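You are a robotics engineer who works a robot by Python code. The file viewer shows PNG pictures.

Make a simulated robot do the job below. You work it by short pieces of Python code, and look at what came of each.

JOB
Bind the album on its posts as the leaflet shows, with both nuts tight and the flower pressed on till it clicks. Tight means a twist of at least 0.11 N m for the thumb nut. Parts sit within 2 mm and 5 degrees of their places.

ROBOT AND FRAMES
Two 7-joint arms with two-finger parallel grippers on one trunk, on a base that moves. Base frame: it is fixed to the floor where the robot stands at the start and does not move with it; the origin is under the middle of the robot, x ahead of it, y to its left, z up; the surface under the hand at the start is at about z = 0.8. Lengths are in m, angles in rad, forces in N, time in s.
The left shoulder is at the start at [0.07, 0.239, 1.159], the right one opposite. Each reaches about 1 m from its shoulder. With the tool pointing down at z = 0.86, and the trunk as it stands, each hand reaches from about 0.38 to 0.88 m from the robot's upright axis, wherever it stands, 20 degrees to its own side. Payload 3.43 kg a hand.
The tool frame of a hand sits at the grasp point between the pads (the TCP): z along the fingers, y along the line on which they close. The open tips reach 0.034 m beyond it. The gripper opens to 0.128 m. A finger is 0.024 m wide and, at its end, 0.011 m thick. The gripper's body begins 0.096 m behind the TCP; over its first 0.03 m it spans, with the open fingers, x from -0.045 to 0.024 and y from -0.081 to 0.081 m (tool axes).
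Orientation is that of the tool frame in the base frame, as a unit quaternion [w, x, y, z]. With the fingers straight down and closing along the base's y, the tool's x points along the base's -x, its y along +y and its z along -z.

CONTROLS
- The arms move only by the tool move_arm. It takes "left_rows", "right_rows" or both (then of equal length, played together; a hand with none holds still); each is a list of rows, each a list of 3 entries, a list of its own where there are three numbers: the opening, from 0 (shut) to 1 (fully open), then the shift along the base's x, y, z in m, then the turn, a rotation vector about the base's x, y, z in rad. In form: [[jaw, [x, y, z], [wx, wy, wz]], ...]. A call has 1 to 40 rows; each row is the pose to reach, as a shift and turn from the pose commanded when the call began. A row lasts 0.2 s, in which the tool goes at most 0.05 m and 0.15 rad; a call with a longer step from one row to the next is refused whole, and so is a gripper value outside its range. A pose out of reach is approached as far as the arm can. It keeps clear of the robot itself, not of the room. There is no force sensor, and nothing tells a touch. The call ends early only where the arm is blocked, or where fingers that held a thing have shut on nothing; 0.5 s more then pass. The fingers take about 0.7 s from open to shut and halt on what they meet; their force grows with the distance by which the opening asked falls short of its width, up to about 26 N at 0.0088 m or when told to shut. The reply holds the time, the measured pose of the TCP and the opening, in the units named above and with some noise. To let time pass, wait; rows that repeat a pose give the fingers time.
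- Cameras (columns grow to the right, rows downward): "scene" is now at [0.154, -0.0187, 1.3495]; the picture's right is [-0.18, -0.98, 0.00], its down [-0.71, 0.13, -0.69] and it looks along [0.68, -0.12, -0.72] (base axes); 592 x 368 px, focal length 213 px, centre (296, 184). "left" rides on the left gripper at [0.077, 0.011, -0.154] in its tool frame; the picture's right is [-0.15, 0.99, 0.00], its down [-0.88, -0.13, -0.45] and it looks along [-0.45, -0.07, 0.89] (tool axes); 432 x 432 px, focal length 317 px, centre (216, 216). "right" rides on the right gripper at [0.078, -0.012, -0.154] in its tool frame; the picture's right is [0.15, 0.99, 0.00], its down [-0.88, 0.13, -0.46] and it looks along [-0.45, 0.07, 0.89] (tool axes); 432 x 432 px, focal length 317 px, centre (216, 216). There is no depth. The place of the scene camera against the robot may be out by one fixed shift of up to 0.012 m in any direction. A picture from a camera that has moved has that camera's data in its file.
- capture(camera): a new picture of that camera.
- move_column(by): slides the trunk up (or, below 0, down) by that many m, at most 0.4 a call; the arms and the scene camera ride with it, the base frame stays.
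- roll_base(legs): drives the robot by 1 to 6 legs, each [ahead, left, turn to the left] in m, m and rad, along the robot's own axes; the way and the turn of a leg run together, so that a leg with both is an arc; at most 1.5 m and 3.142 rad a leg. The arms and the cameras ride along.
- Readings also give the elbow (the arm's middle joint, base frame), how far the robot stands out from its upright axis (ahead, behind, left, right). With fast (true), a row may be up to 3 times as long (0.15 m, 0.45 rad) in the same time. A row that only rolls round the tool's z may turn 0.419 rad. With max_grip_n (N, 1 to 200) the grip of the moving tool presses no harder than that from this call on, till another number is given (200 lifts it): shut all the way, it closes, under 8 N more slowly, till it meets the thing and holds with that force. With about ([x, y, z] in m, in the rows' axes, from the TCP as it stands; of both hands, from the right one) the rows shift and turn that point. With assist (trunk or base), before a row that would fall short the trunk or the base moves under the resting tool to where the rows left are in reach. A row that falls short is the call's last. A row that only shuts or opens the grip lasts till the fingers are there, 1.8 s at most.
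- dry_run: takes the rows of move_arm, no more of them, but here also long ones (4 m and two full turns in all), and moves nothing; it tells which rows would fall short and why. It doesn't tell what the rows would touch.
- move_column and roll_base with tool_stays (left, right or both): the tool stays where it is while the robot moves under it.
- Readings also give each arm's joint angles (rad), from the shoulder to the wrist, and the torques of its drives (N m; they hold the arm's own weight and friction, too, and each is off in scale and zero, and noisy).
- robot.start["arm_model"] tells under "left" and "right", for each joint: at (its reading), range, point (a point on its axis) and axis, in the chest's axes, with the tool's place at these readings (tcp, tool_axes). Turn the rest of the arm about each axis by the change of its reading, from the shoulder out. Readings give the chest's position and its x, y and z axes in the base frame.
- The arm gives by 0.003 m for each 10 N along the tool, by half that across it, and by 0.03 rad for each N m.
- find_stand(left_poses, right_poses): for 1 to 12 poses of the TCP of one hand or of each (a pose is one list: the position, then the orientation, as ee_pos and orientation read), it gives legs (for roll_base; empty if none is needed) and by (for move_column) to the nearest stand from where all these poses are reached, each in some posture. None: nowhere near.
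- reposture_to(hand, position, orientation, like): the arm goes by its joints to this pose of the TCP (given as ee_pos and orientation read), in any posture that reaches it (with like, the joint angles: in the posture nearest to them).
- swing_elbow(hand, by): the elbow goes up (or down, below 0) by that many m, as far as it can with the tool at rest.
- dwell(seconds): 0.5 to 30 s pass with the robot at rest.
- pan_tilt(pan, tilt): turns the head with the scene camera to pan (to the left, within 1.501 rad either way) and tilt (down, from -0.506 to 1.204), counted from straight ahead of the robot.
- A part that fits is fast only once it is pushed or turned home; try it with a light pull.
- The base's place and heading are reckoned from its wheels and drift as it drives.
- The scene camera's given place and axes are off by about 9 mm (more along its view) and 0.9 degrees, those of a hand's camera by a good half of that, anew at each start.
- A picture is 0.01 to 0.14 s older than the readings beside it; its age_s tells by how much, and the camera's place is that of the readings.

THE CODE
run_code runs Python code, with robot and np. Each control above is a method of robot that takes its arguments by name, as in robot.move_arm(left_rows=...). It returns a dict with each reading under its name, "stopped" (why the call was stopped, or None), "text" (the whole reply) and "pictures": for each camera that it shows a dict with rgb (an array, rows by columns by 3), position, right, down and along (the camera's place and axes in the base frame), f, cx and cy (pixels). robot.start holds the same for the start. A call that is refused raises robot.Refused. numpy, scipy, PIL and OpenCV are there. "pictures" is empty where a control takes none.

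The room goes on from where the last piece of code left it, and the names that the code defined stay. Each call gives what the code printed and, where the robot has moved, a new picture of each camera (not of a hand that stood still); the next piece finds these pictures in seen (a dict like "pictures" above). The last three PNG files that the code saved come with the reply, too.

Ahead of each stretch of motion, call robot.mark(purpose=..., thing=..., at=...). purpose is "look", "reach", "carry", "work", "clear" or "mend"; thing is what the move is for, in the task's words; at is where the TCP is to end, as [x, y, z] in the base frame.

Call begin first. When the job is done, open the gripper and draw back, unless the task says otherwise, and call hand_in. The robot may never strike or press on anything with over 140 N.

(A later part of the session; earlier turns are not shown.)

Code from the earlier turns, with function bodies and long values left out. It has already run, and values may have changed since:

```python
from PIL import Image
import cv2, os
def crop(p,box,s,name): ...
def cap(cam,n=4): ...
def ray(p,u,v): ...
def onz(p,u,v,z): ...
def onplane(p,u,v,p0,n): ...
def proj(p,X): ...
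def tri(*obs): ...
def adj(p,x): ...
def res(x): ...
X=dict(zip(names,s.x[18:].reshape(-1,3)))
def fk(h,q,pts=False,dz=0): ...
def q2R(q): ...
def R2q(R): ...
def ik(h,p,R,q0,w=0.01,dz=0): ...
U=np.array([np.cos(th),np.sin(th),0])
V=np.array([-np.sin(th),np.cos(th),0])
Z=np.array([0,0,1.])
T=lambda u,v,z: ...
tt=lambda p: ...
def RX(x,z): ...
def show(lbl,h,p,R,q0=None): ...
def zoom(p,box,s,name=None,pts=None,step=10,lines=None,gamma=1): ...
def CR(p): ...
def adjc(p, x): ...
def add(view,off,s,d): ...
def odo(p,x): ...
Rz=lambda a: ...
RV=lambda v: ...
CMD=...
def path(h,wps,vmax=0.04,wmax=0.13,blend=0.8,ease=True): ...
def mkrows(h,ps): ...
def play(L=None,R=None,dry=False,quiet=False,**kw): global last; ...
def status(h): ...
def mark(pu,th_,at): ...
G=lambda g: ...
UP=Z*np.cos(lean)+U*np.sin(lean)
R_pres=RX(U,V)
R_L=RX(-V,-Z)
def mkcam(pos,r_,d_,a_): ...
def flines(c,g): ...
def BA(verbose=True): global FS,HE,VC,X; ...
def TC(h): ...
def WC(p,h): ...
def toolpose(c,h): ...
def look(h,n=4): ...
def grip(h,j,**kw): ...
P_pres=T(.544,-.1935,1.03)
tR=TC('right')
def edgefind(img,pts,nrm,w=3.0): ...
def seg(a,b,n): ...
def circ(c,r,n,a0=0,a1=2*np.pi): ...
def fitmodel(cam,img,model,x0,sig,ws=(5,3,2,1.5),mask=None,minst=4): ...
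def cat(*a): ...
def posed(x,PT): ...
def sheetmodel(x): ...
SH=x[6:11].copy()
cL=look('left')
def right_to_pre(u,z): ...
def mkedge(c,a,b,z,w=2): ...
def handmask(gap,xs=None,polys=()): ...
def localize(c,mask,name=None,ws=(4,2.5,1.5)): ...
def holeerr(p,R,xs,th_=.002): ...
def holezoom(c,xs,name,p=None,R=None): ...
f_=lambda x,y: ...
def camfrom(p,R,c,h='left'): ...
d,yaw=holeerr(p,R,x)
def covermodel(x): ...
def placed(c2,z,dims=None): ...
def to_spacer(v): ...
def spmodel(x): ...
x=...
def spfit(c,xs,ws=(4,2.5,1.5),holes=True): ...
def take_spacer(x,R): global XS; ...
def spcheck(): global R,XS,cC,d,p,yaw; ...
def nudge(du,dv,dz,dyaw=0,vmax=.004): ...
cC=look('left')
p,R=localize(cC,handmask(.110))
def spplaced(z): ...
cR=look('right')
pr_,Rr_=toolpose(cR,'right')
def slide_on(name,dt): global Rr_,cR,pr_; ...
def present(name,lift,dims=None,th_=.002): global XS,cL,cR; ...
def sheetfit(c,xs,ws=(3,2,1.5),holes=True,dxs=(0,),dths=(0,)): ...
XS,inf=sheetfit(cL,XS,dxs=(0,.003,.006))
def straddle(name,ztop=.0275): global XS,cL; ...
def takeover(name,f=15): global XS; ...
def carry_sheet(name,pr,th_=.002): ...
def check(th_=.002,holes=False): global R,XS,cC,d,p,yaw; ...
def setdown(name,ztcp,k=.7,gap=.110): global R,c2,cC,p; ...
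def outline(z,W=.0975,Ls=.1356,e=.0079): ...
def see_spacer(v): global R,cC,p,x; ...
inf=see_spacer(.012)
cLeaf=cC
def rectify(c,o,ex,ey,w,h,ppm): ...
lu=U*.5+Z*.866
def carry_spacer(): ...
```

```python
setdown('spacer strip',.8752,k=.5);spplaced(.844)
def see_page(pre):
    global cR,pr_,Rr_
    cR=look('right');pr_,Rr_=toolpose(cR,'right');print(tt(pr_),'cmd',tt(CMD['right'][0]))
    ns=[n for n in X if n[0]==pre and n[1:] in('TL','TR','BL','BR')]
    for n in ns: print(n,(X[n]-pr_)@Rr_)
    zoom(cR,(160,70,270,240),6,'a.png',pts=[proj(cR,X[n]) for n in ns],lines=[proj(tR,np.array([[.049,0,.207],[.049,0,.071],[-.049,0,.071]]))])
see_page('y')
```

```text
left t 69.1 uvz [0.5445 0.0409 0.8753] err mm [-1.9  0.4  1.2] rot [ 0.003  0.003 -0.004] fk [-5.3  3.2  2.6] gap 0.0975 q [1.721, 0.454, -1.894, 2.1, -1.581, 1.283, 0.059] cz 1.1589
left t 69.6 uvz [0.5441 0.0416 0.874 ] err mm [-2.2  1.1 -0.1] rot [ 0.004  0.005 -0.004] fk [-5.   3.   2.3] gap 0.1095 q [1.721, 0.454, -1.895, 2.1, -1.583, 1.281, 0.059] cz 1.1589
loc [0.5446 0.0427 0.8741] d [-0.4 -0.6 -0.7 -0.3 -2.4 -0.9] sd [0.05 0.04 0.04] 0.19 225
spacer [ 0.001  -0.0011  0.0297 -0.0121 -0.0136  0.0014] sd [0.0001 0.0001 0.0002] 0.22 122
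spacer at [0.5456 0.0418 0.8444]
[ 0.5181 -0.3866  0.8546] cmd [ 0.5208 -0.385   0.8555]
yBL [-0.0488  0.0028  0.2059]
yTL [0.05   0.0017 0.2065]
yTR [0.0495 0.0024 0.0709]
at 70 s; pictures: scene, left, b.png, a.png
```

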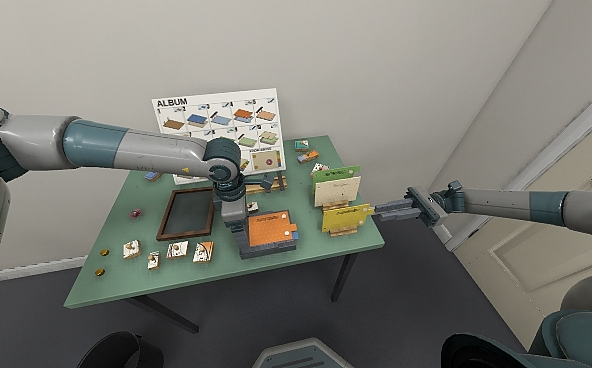

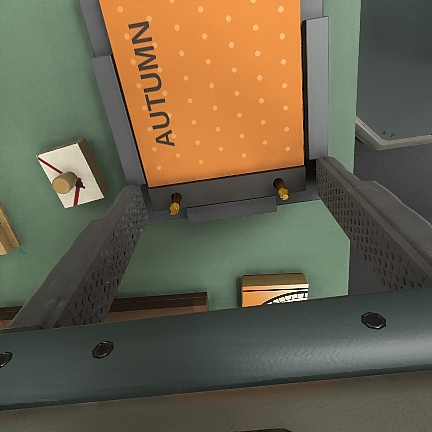

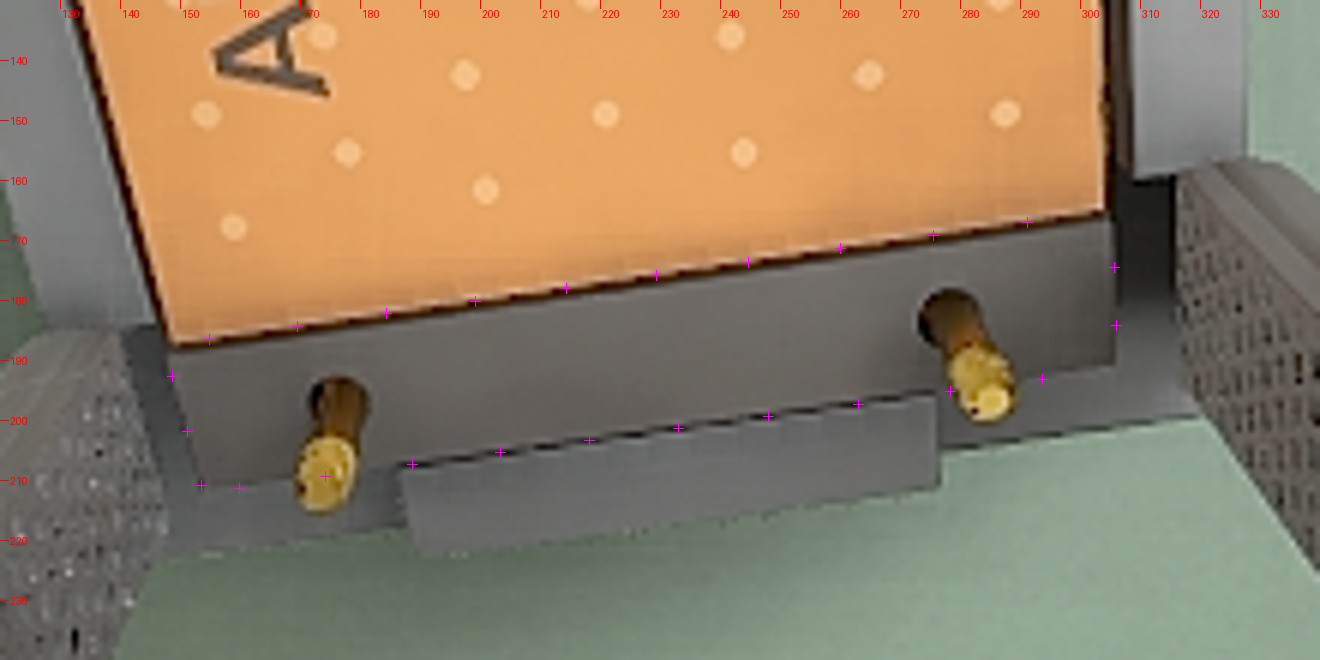

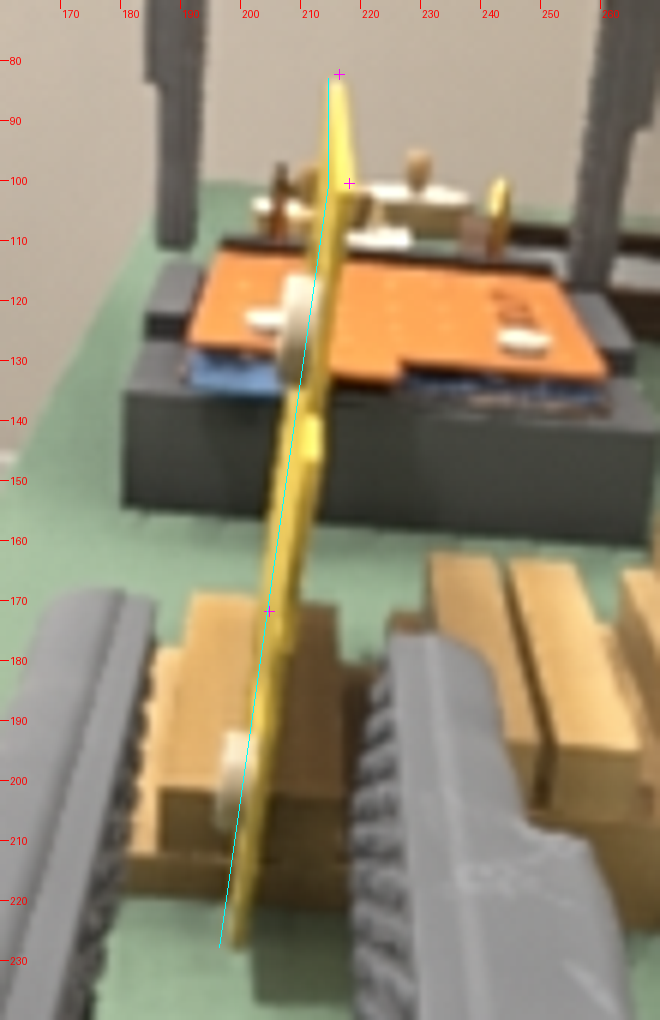

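```python
P_wait=T(.5455,-.072,1.10)
slide_on('yellow page',[-.0003,.0008,.0645])
```

```text
left t 71.9 uvz [ 0.5425 -0.0708  1.1003] err mm [-3.   1.2  0.3] rot [0.006 0.001 0.   ] fk [-8.2  4.1  2.8] gap 0.1217 q [2.021, 0.22, -1.614, 1.831, -1.133, 1.518, 0.023] cz 1.1588
right t 71.9 uvz [ 0.5199 -0.3212  0.8576] err mm [-1.7 -0.7  2.5] rot [-0.002  0.005  0.001] fk [-4.4  1.9  5.6] gap 0.0153 q [1.11, 1.229, -1.827, 1.669, 0.087, 1.143, -2.238] cz 1.1588
[ 0.519  -0.3213  0.8564]
at 72 s; pictures: scene, right, left, a.png
```

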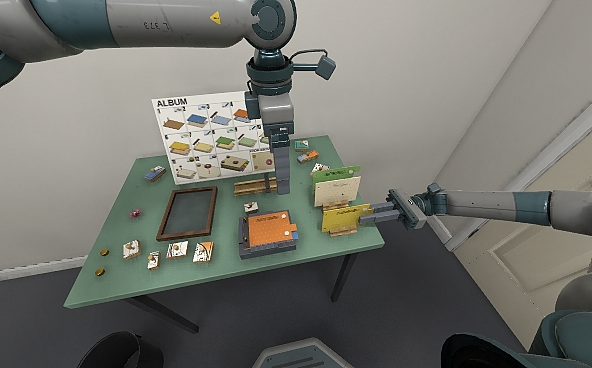

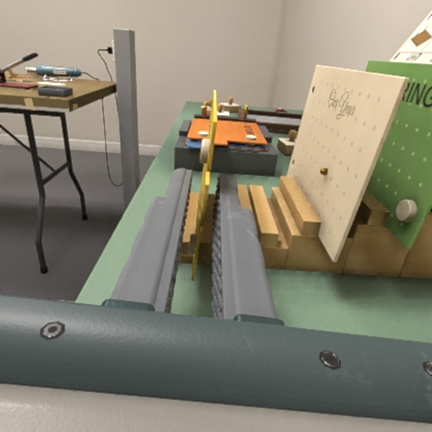

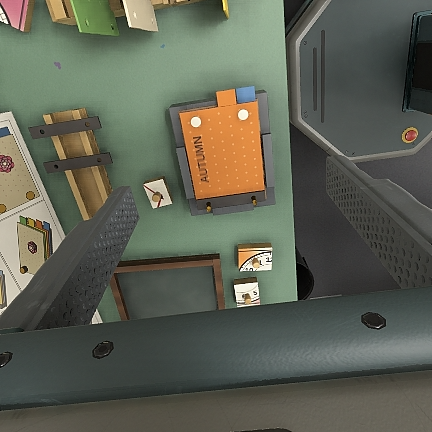

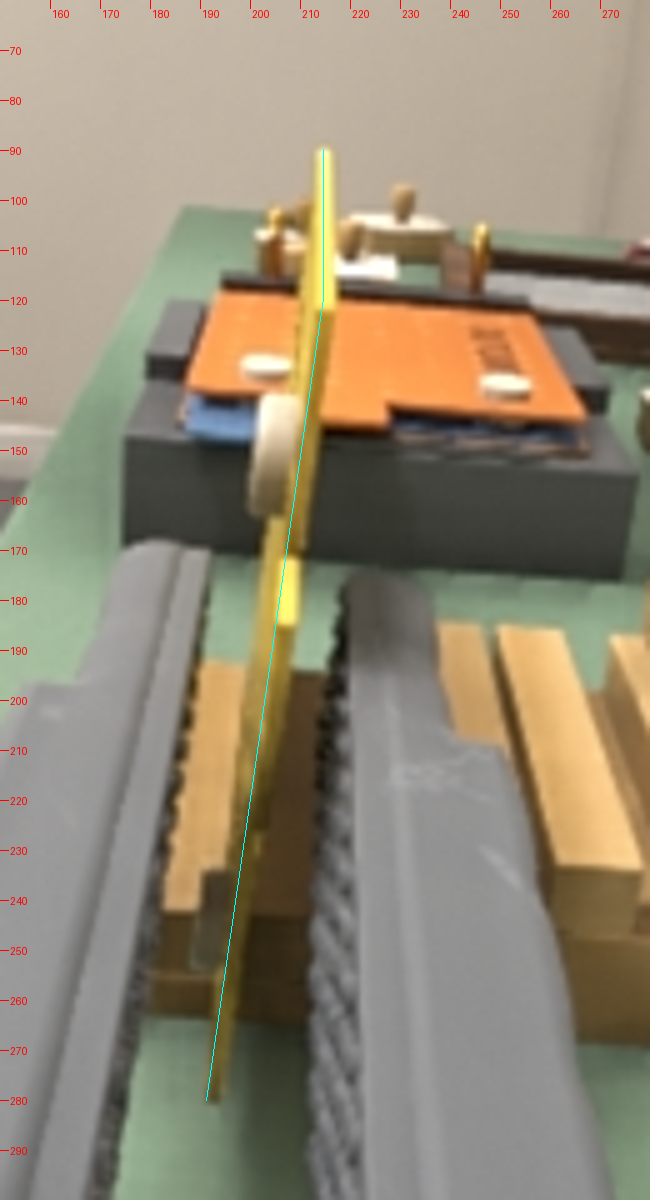

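```python
cStud=cR
def present(name,lift,dims=None,th_=.002,x_=-.007):
    global XS,cL,cR,inf
    grip('right',0.0,max_grip_n=20)
    mark('carry',name,P_pres);p0=CMD['right'][0]
    play(R=path('right',[(p0+UP*lift,None,None),(P_pres,R_pres,None)],vmax=.03,wmax=.135))
    cL=look('left');cR=look('right')
    x0=np.r_[x_,0,.068-th_/2,0,0,0,SH if dims is None else dims]
    XS,inf=sheetfit(cL,x0,ws=(4,2.5,1.5),dxs=(-.006,-.003,0,.003,.006));zoom(cL,(90,0,340,230),4,'a.png',pts=inf['uv'][::2])
present('yellow page',.115)
zoom(cStud,(305,155,345,190),20,'b.png',step=5)
```

```text
right t 72.7 uvz [ 0.5204 -0.3212  0.8575] err mm [-1.2 -0.7  2.4] rot [-0.001  0.006 -0.002] fk [-3.6  2.2  6.2] gap 0.0014 q [1.11, 1.227, -1.826, 1.667, 0.089, 1.145, -2.239] cz 1.1588
right t 76.9 uvz [ 0.5418 -0.1939  1.0328] err mm [-2.2 -0.4  2.8] rot [-0.     0.001  0.002] fk [-6.2  3.1  7.2] gap 0.0014 q [1.635, 1.175, -2.016, 2.065, 0.243, 0.737, -0.534] cz 1.1573
sheet [-0.0097 -0.0003  0.0667 -0.0023  0.0093  0.0033] 0.16 165
at 77 s; pictures: scene, right, a.png, b.png
```

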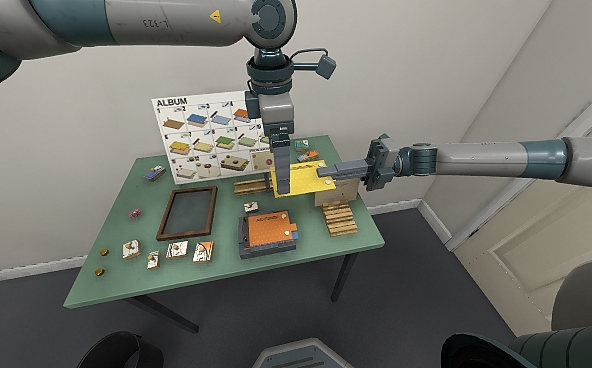

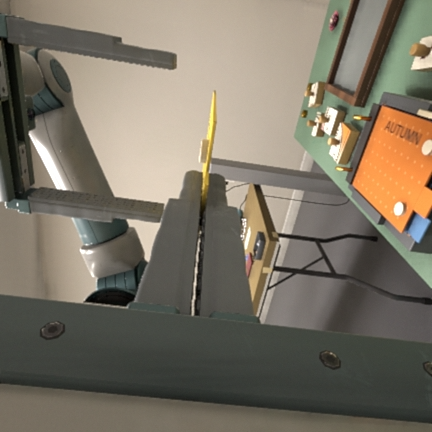

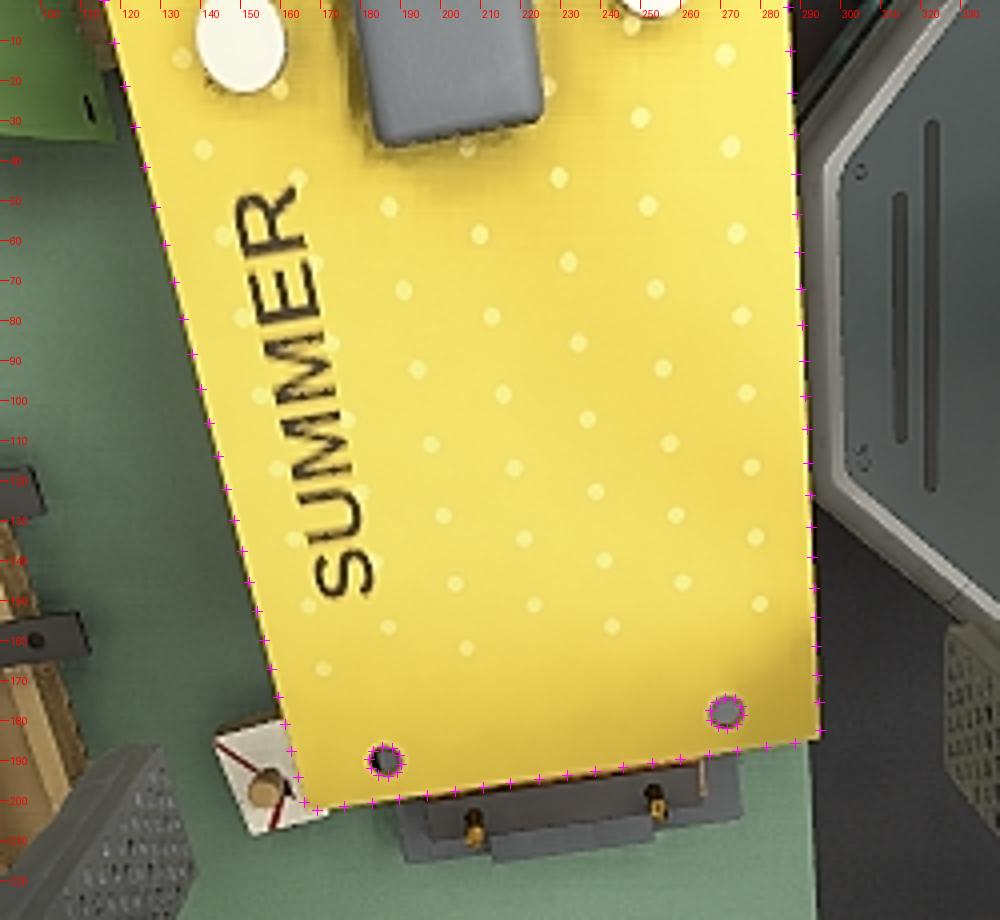

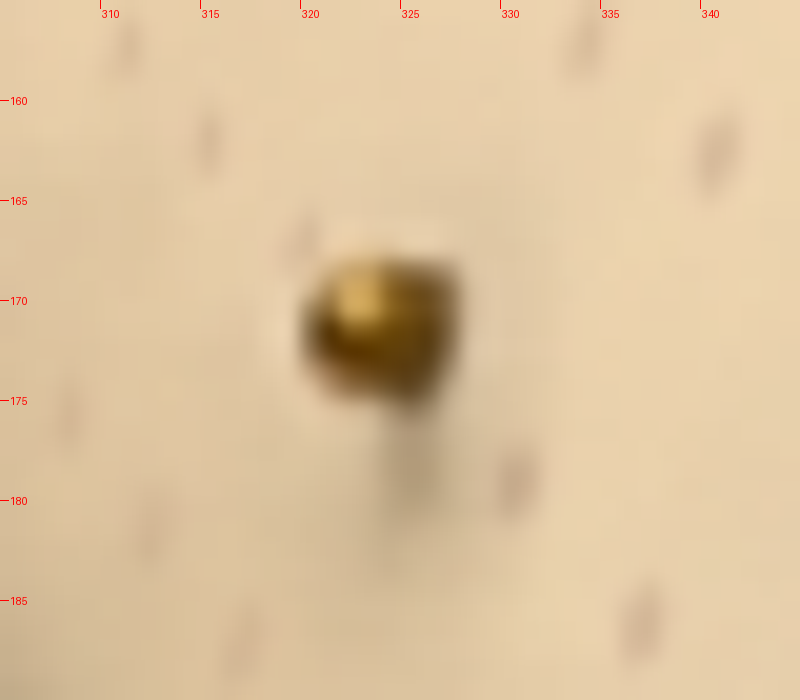

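```python
straddle('yellow page',.028)
```

```text
left t 78.4 uvz [ 0.5428 -0.0684  1.0597] err mm [-3.   0.9 -1.6] rot [0.007 0.005 0.003] fk [-7.3  1.7  2.1] gap 0.1073 q [1.977, 0.218, -1.662, 1.869, -1.189, 1.463, 0.044] cz 1.1573
sheet [-0.0091  0.0012  0.0268  0.0017  0.0154  0.0036] 0.12 162
at 78 s; pictures: scene, left, a.png, b.png
```

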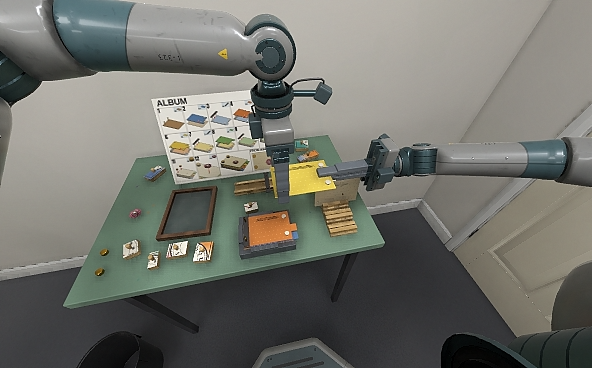

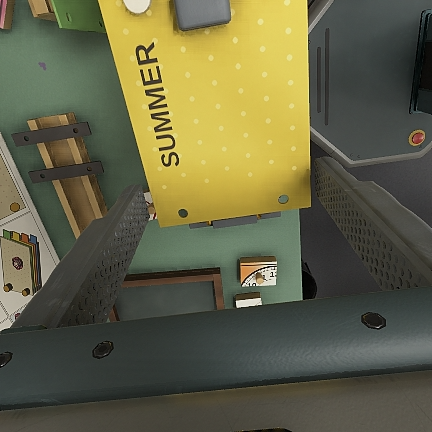

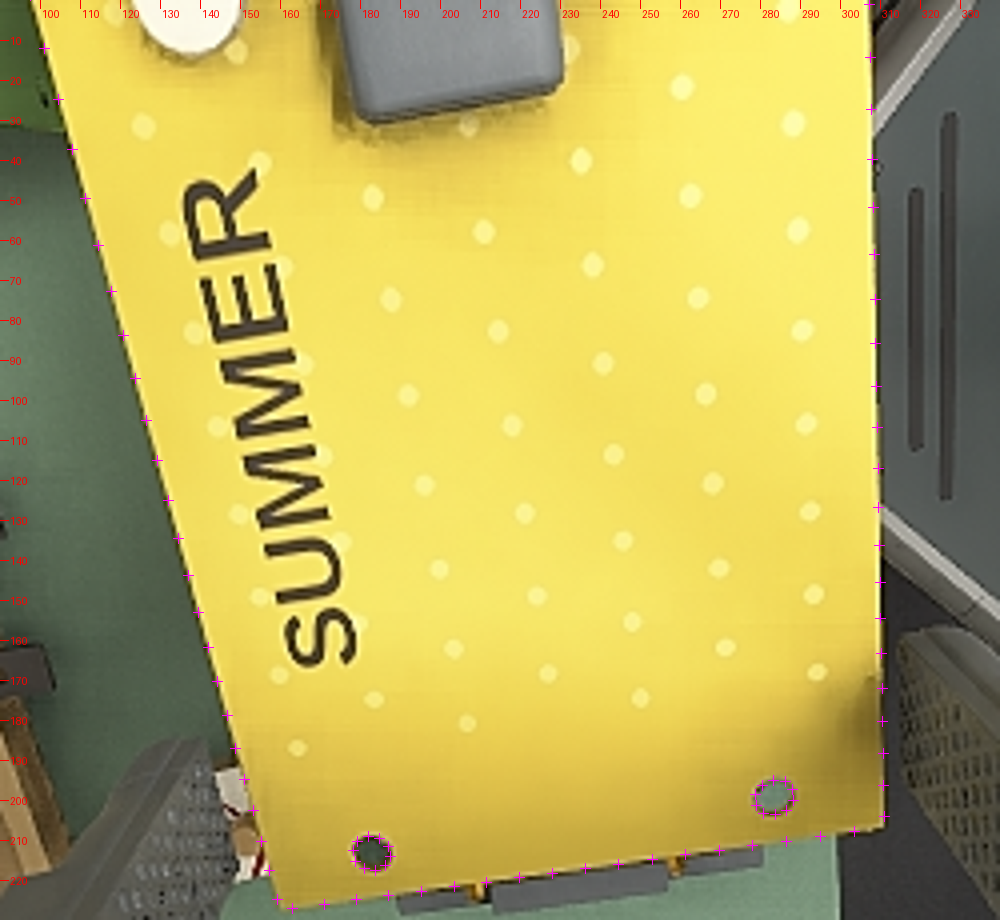

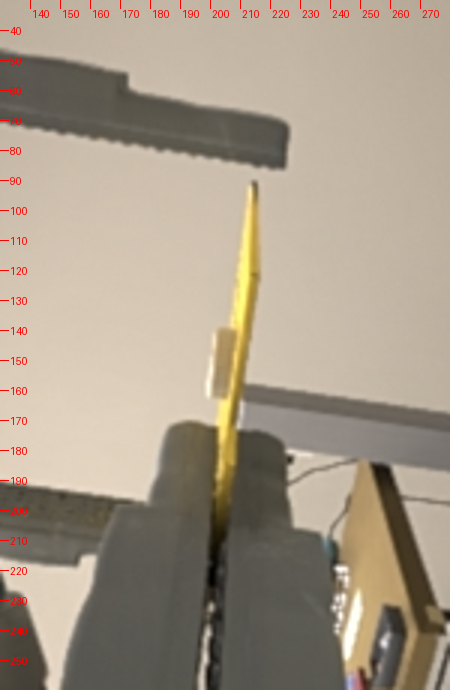

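```python
def carry_sheet(name,pr,th_=.002):
    p0=CMD['left'][0];PB=T(.5448+.0014+XS[1],.0417+XS[0]-.0023,.866+.0022+XS[2]+th_)
    mark('carry',name,PB)
    play(path('left',[(p0+V*.04,None,None),(PB+Z*.05-V*.004,R_L,None),(PB,None,None)],vmax=.018),pr)
takeover('yellow page');carry_sheet('yellow page',right_to_pre(.6474,.8884));check()
```

```text
left t 79.4 uvz [ 0.5432 -0.069   1.0596] err mm [-2.6  0.3 -1.7] rot [-0.     0.003  0.001] fk [-6.7  2.5  2.6] gap 0.0979 q [1.976, 0.223, -1.66, 1.871, -1.19, 1.461, 0.042] cz 1.1573
right t 80.4 uvz [ 0.5417 -0.1935  1.0327] err mm [-2.3  0.   2.7] rot [0.003 0.003 0.003] fk [-5.8  3.4  6.6] gap 0.0223 q [1.634, 1.173, -2.016, 2.063, 0.243, 0.738, -0.534] cz 1.1573
sheet [-0.0087  0.0001  0.027   0.0021  0.0109  0.0078] 0.19 160
left t 84.4 uvz [0.5437 0.0323 0.896 ] err mm [-2.6  1.6 -1.2] rot [-0.     0.003  0.   ] fk [-6.   3.8 -0.1] gap 0.0979 q [1.751, 0.436, -1.868, 2.096, -1.536, 1.302, 0.065] cz 1.1596
right t 84.4 uvz [ 0.6457 -0.3839  0.8883] err mm [-1.7  1.1 -0.1] rot [0.    0.003 0.001] fk [-4.3  1.6  2.3] gap 0.0223 q [1.201, 1.037, -1.768, 1.159, 0.096, 1.463, -2.053] cz 1.1596
sheet [-0.0087  0.0001  0.0269  0.0043  0.0103  0.0075] 0.11 120
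loc [0.5431 0.0327 0.8968] d [-0.4  1.  -0.9  0.9 -8.1 -1.4] sd [0.07 0.07 0.05] 0.24 192
post-hole mm [[1.47, 0.4, -3.16], [1.81, -0.11, -2.6]] yaw 0.008
tq [21.97, -2.04, 7.38, 0.95, 0.0, 0.38, -0.25] [ 0.0044 -0.0045 -0.0036]
at 84 s; pictures: scene, right, left, b.png
```

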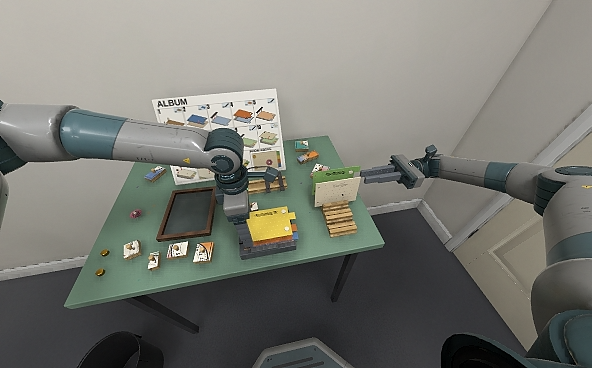

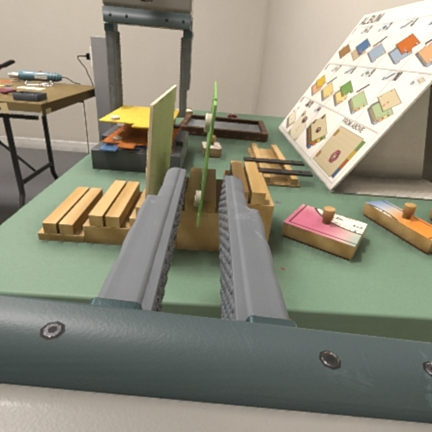

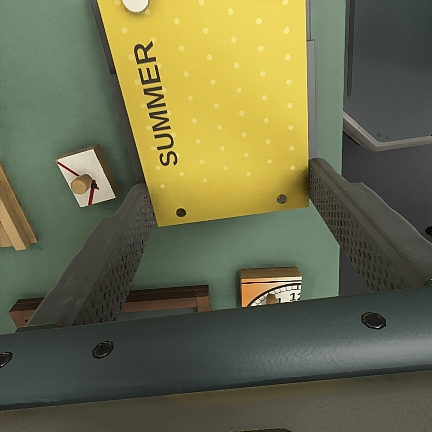

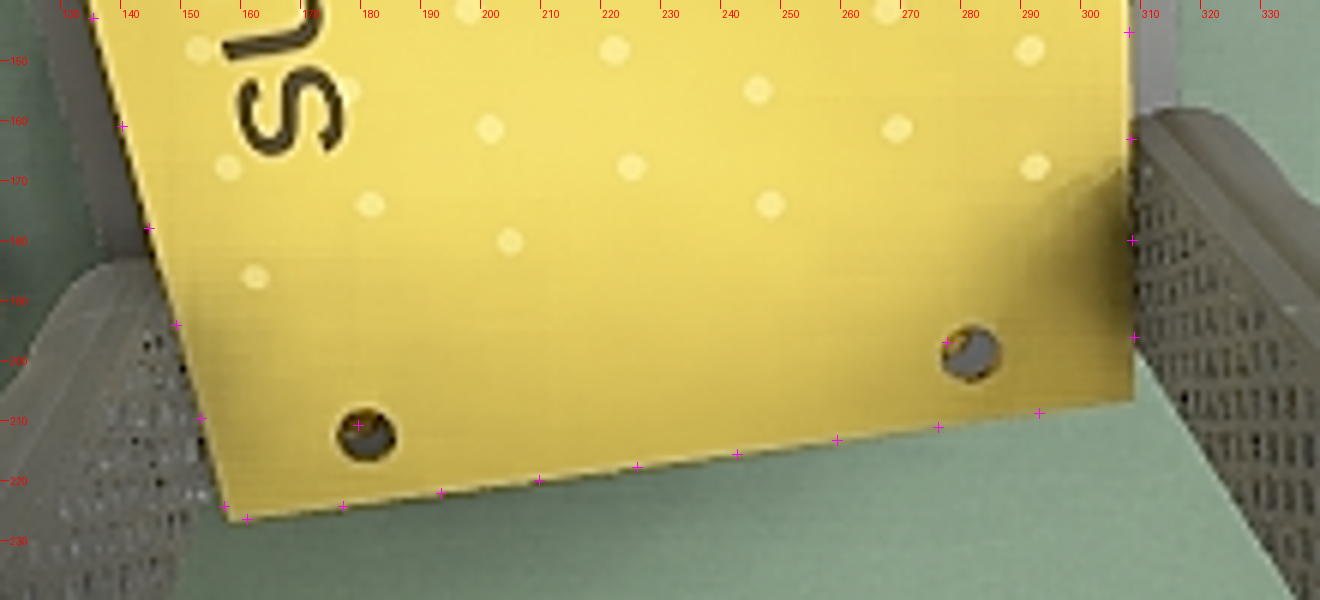

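```python
nudge(d[0]*.9,d[1],-.0005,yaw);check()
if np.abs(d[:2]).max()<.0008:
    mark('carry','yellow page',CMD['left'][0]-Z*.018)
    nudge(d[0]*.5,d[1]*.5,-.008);check()
```

```text
left t 85.0 uvz [0.5448 0.0313 0.8961] err mm [-3.   0.4 -0.6] rot [ 0.004  0.005 -0.002] fk [-6.1  3.3  0.5] gap 0.0979 q [1.751, 0.435, -1.868, 2.091, -1.534, 1.302, 0.066] cz 1.1596
sheet [-0.0087  0.0001  0.0269  0.0039  0.0099  0.0073] 0.1 121
loc [0.5446 0.0329 0.8971] d [-0.4  0.3 -0.4 -1.1 -5.7 -1.1] sd [0.07 0.06 0.05] 0.2 185
post-hole mm [[0.13, -0.06, -3.34], [0.47, 0.03, -3.08]] yaw -0.0014
tq [21.81, -3.03, 7.62, 1.57, 0.09, 0.49, -0.15] [ 0.0037 -0.0001  0.0055]
left t 86.0 uvz [0.5463 0.0302 0.8884] err mm [-1.6 -0.6 -0.3] rot [ 0.005  0.006 -0.003] fk [-4.8  2.5  2.3] gap 0.0979 q [1.74, 0.431, -1.873, 2.084, -1.546, 1.299, 0.068] cz 1.1596
sheet [-0.0088  0.0001  0.0269  0.003   0.0105  0.0076] 0.11 120
loc [0.5458 0.0322 0.8898] d [-1.2  0.2 -0.9  1.1 -5.7  0.6] sd [0.06 0.06 0.05] 0.22 200
post-hole mm [[-1.12, 0.55, 4.0], [-0.77, 0.59, 4.15]] yaw -0.0007
tq [21.55, -1.6, 7.84, 0.99, -0.09, 0.21, -0.24] [0.0066 0.0007 0.0051]
at 86 s; pictures: scene, left, b.png
```

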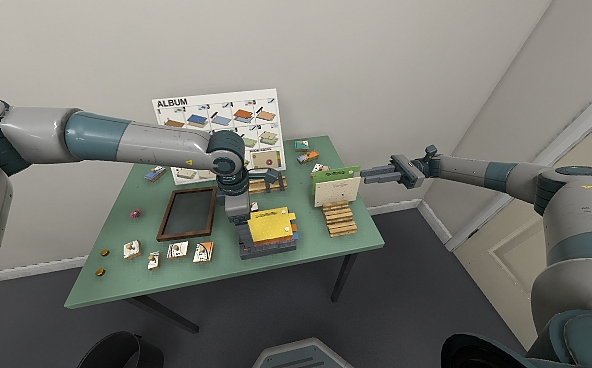

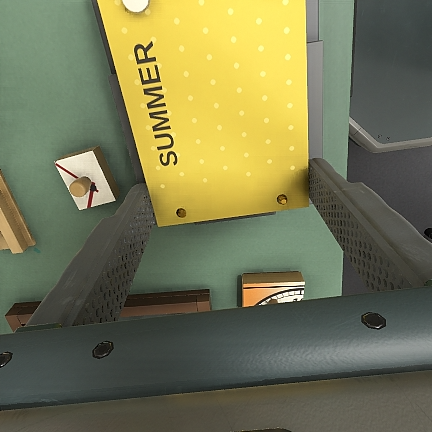

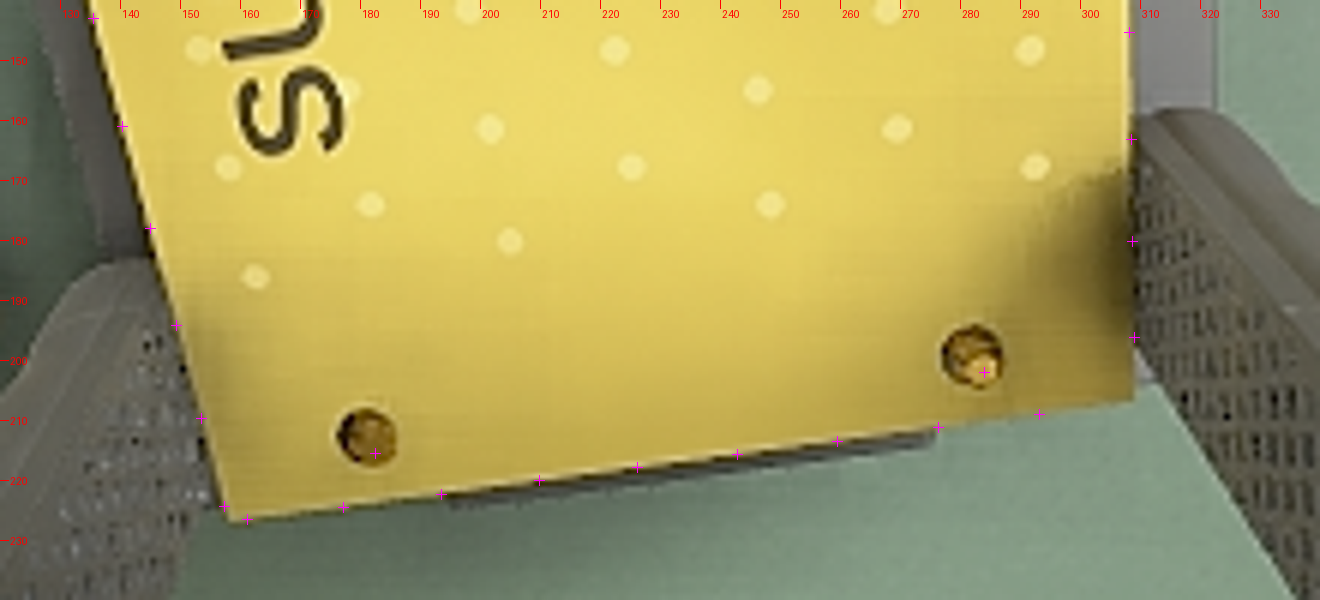

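```python
setdown('yellow page',.8795,k=1)
zoom(cC,(80,0,350,260),4,'a.png',lines=[outline(.8463)]);zoom(look('right'),(80,100,190,180),10,'b.png')
```

```text
left t 87.1 uvz [0.5453 0.0317 0.8794] err mm [-1.6  0.3  1. ] rot [ 0.005  0.006 -0.002] fk [-4.9  1.9  2.9] gap 0.0979 q [1.723, 0.431, -1.881, 2.086, -1.569, 1.29, 0.073] cz 1.1596
left t 87.6 uvz [0.5447 0.0309 0.8785] err mm [-2.3 -0.5  0.1] rot [ 0.    -0.003 -0.003] fk [-5.2  2.5  0.7] gap 0.1097 q [1.721, 0.431, -1.885, 2.091, -1.581, 1.288, 0.08] cz 1.1596
loc [0.5453 0.0332 0.8789] d [ 0.2  0.7 -0.4 -0.5 -2.1  0.8] sd [0.05 0.04 0.04] 0.19 245
at 88 s; pictures: scene, left, a.png, b.png
```

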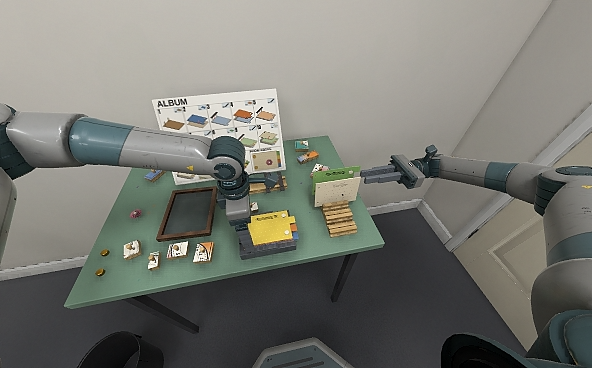

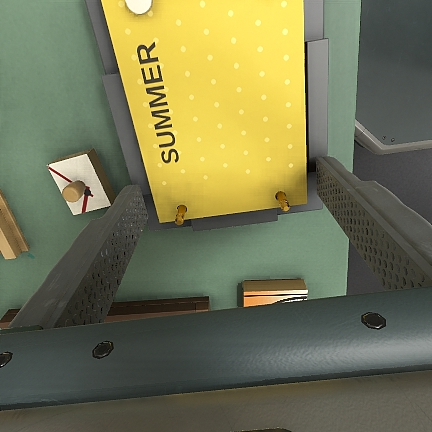

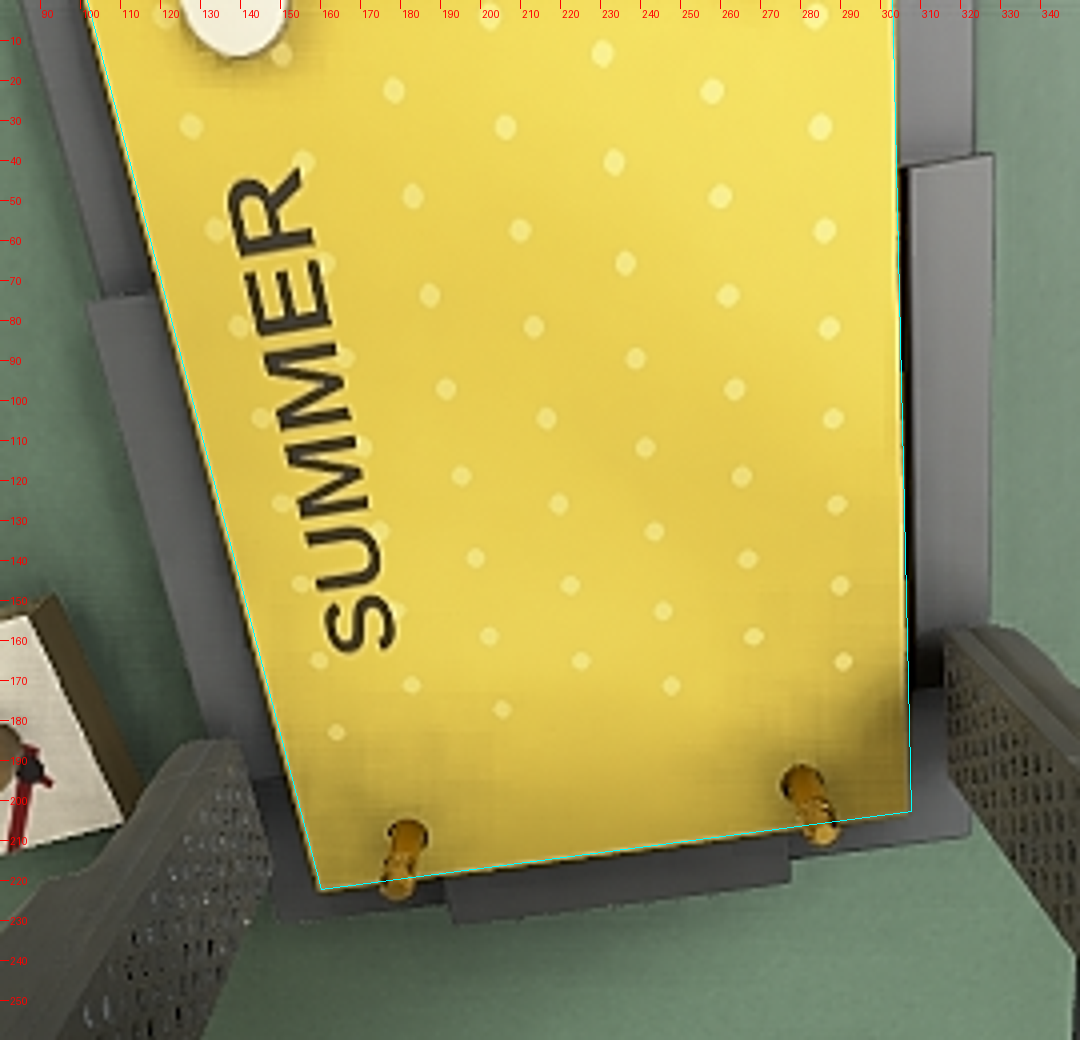

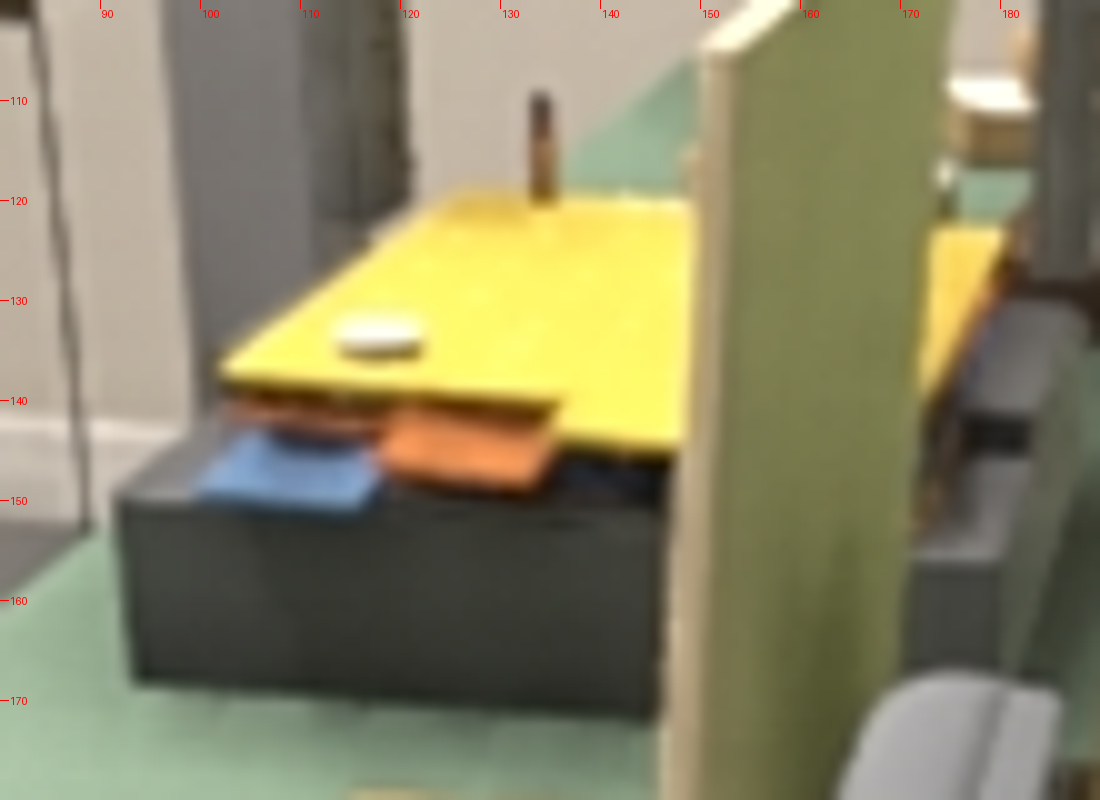

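```python
to_spacer(-.040);inf=see_spacer(-.0385)
```

```text
left t 90.5 uvz [ 0.7547 -0.0408  0.8666] err mm [-1.8 -0.8  0.6] rot [ 0.003 -0.003 -0.003] fk [-5.3  2.8  4. ] gap 0.1097 q [1.618, 0.138, -1.82, 1.211, -1.443, 1.36, -0.513] cz 1.1586
spacer [-0.0007  0.001   0.0495 -0.0039  0.0081  0.0008] sd [0.0001 0.0001 0.0002] 0.15 147
world [ 0.7536 -0.0381  0.8188]
at 91 s; pictures: scene, left, c.png
```

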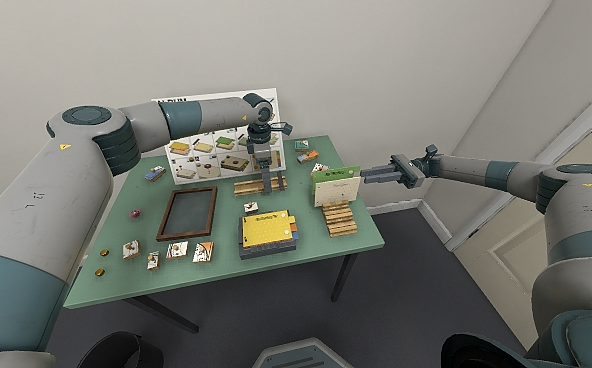

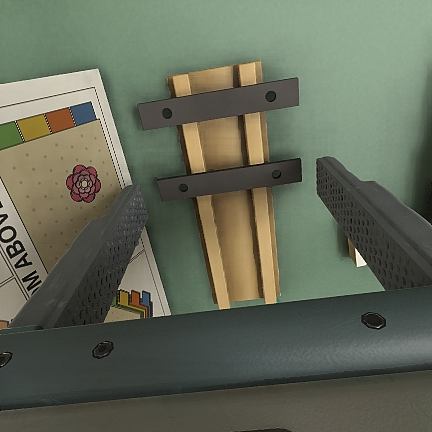

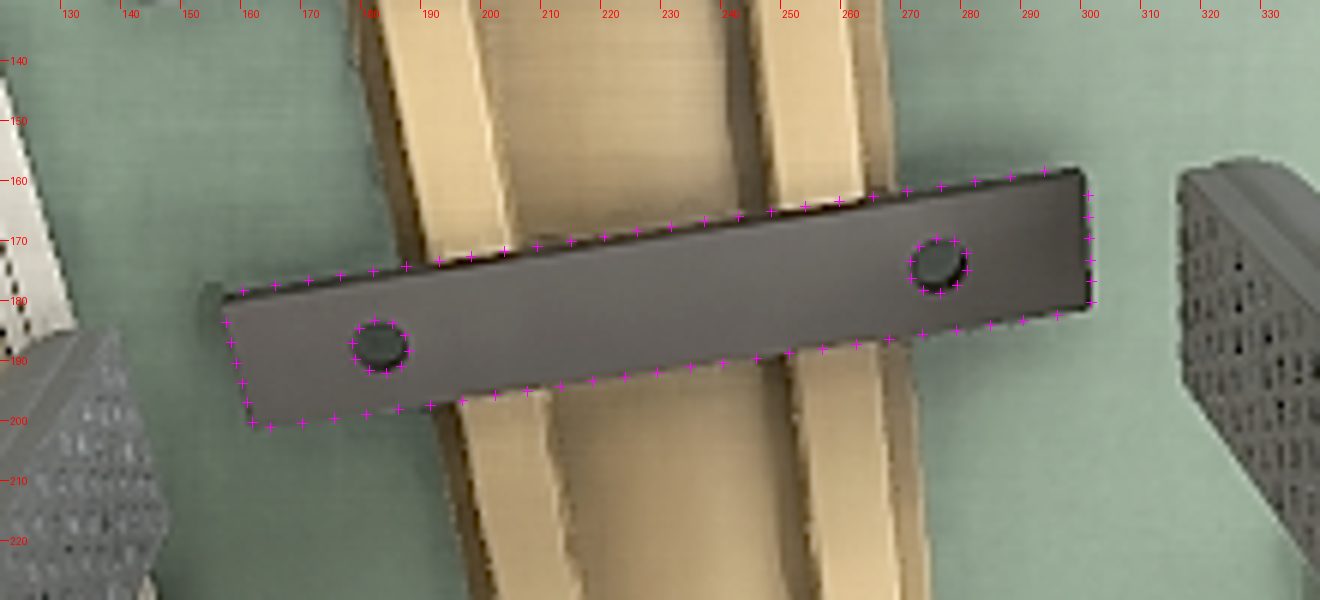

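```python
cLeaf2=cC
x[2]-=.0018
take_spacer(x,R);carry_spacer();spcheck()
```

```text
left t 91.9 uvz [ 0.7527 -0.0388  0.8436] err mm [-2.8  0.5 -1.3] rot [ 0.003 -0.003 -0.002] fk [-6.1  3.3  4. ] gap 0.1097 q [1.602, 0.136, -1.854, 1.215, -1.449, 1.319, -0.508] cz 1.1572
left t 93.7 uvz [ 0.7528 -0.0384  0.8434] err mm [-2.7  0.8 -1.5] rot [ 0.003  0.    -0.002] fk [-6.6  2.7  3.7] gap 0.0977 q [1.6, 0.134, -1.852, 1.21, -1.445, 1.323, -0.511] cz 1.1572
spacer [0.0014 0.0001 0.026  0.0064 0.0152 0.0034] sd [0.0001 0.0001 0.0001] 0.18 147
left t 97.0 uvz [0.5443 0.042  0.8971] err mm [-2.1  1.  -0.9] rot [ 0.003  0.    -0.004] fk [-5.4  3.3  1.7] gap 0.0977 q [1.761, 0.461, -1.874, 2.11, -1.536, 1.299, 0.051] cz 1.1594
spacer [0.0015 0.0001 0.0256 0.0072 0.0376 0.0042] sd [0.0001 0.0001 0.0002] 0.1 121
loc [0.5445 0.044  0.8976] d [-0.5  0.2 -0.9 -1.2 -2.9 -0. ] sd [0.07 0.06 0.05] 0.2 192
post-hole mm [[0.16, -0.81, -4.48], [0.55, -0.93, -3.91]] yaw 0.002
tq [21.46, -1.77, 6.94, 1.8, -0.08, 0.3, -0.26] [ 0.005  -0.0017 -0.001 ]
at 97 s; pictures: scene, left, a.png, b.png
```

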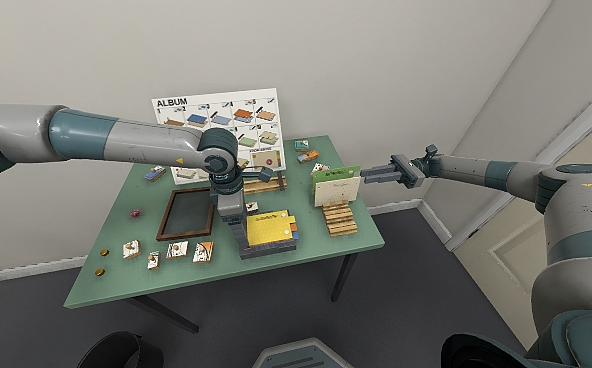

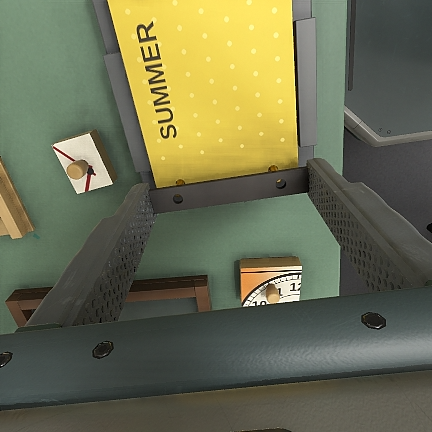

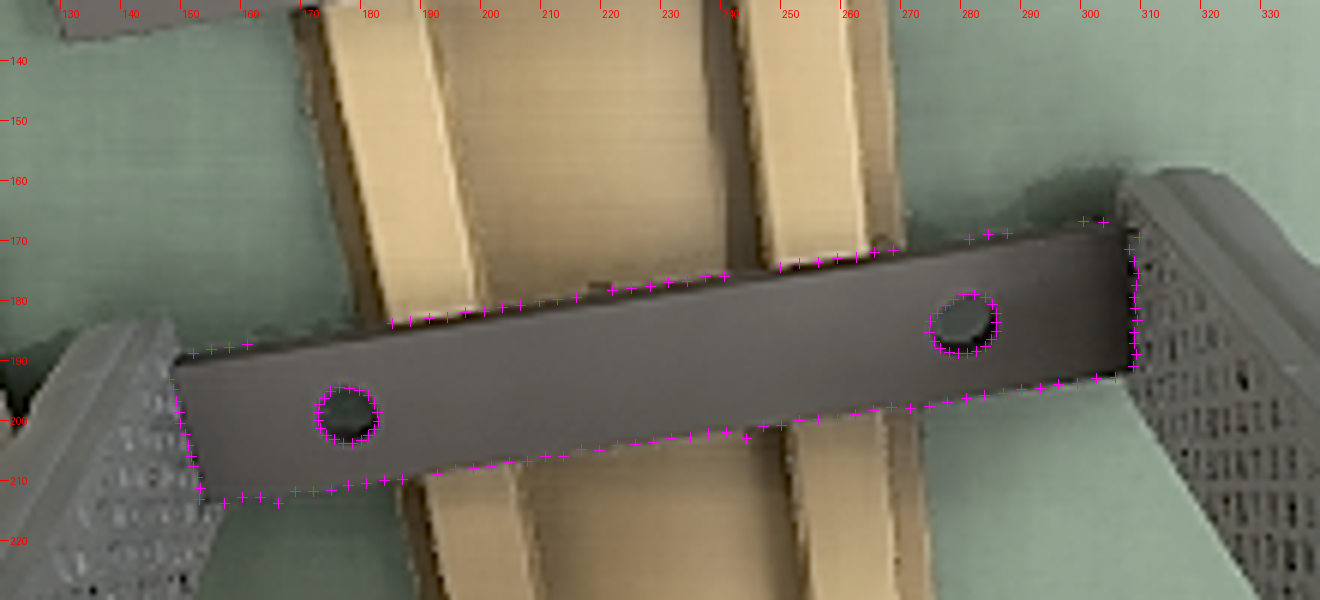

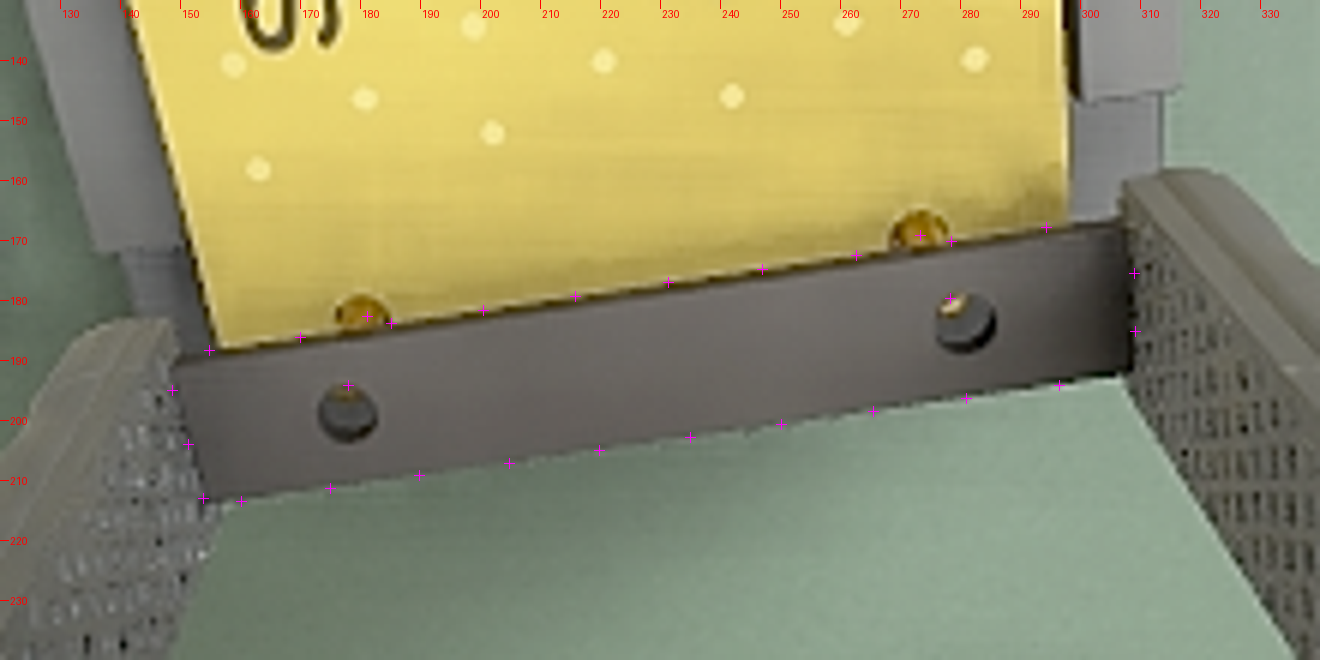

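```python
mark('carry','spacer strip',CMD['left'][0]-Z*.016)
z_=XS[2]
nudge(d[0]*.3,d[1]*.7,-.008);spcheck()
if d[2]>.0025 and abs(XS[2]-z_)<.0005:
    setdown('spacer strip',.8815,k=.7);spplaced(.8503);see_page('g')
```

```text
left t 98.2 uvz [0.5442 0.0425 0.8899] err mm [-2.3  2.1 -0.1] rot [ 0.003  0.    -0.003] fk [-5.5  3.1  3.2] gap 0.0977 q [1.751, 0.457, -1.881, 2.108, -1.55, 1.293, 0.054] cz 1.1594
spacer [0.0015 0.0002 0.0254 0.0097 0.0539 0.0053] sd [0.0001 0.0001 0.0002] 0.17 120
loc [0.5441 0.0428 0.8909] d [-0.5 -0.2  0.4 -0.9 -3.1  0.8] sd [0.06 0.05 0.05] 0.18 189
post-hole mm [[0.61, 0.53, 1.89], [1.0, 0.3, 2.61]] yaw 0.0035
tq [21.31, -2.4, 7.29, 0.81, -0.07, 0.26, -0.17] [ 0.0026 -0.0015 -0.0016]
at 98 s; pictures: scene, left, b.png
```

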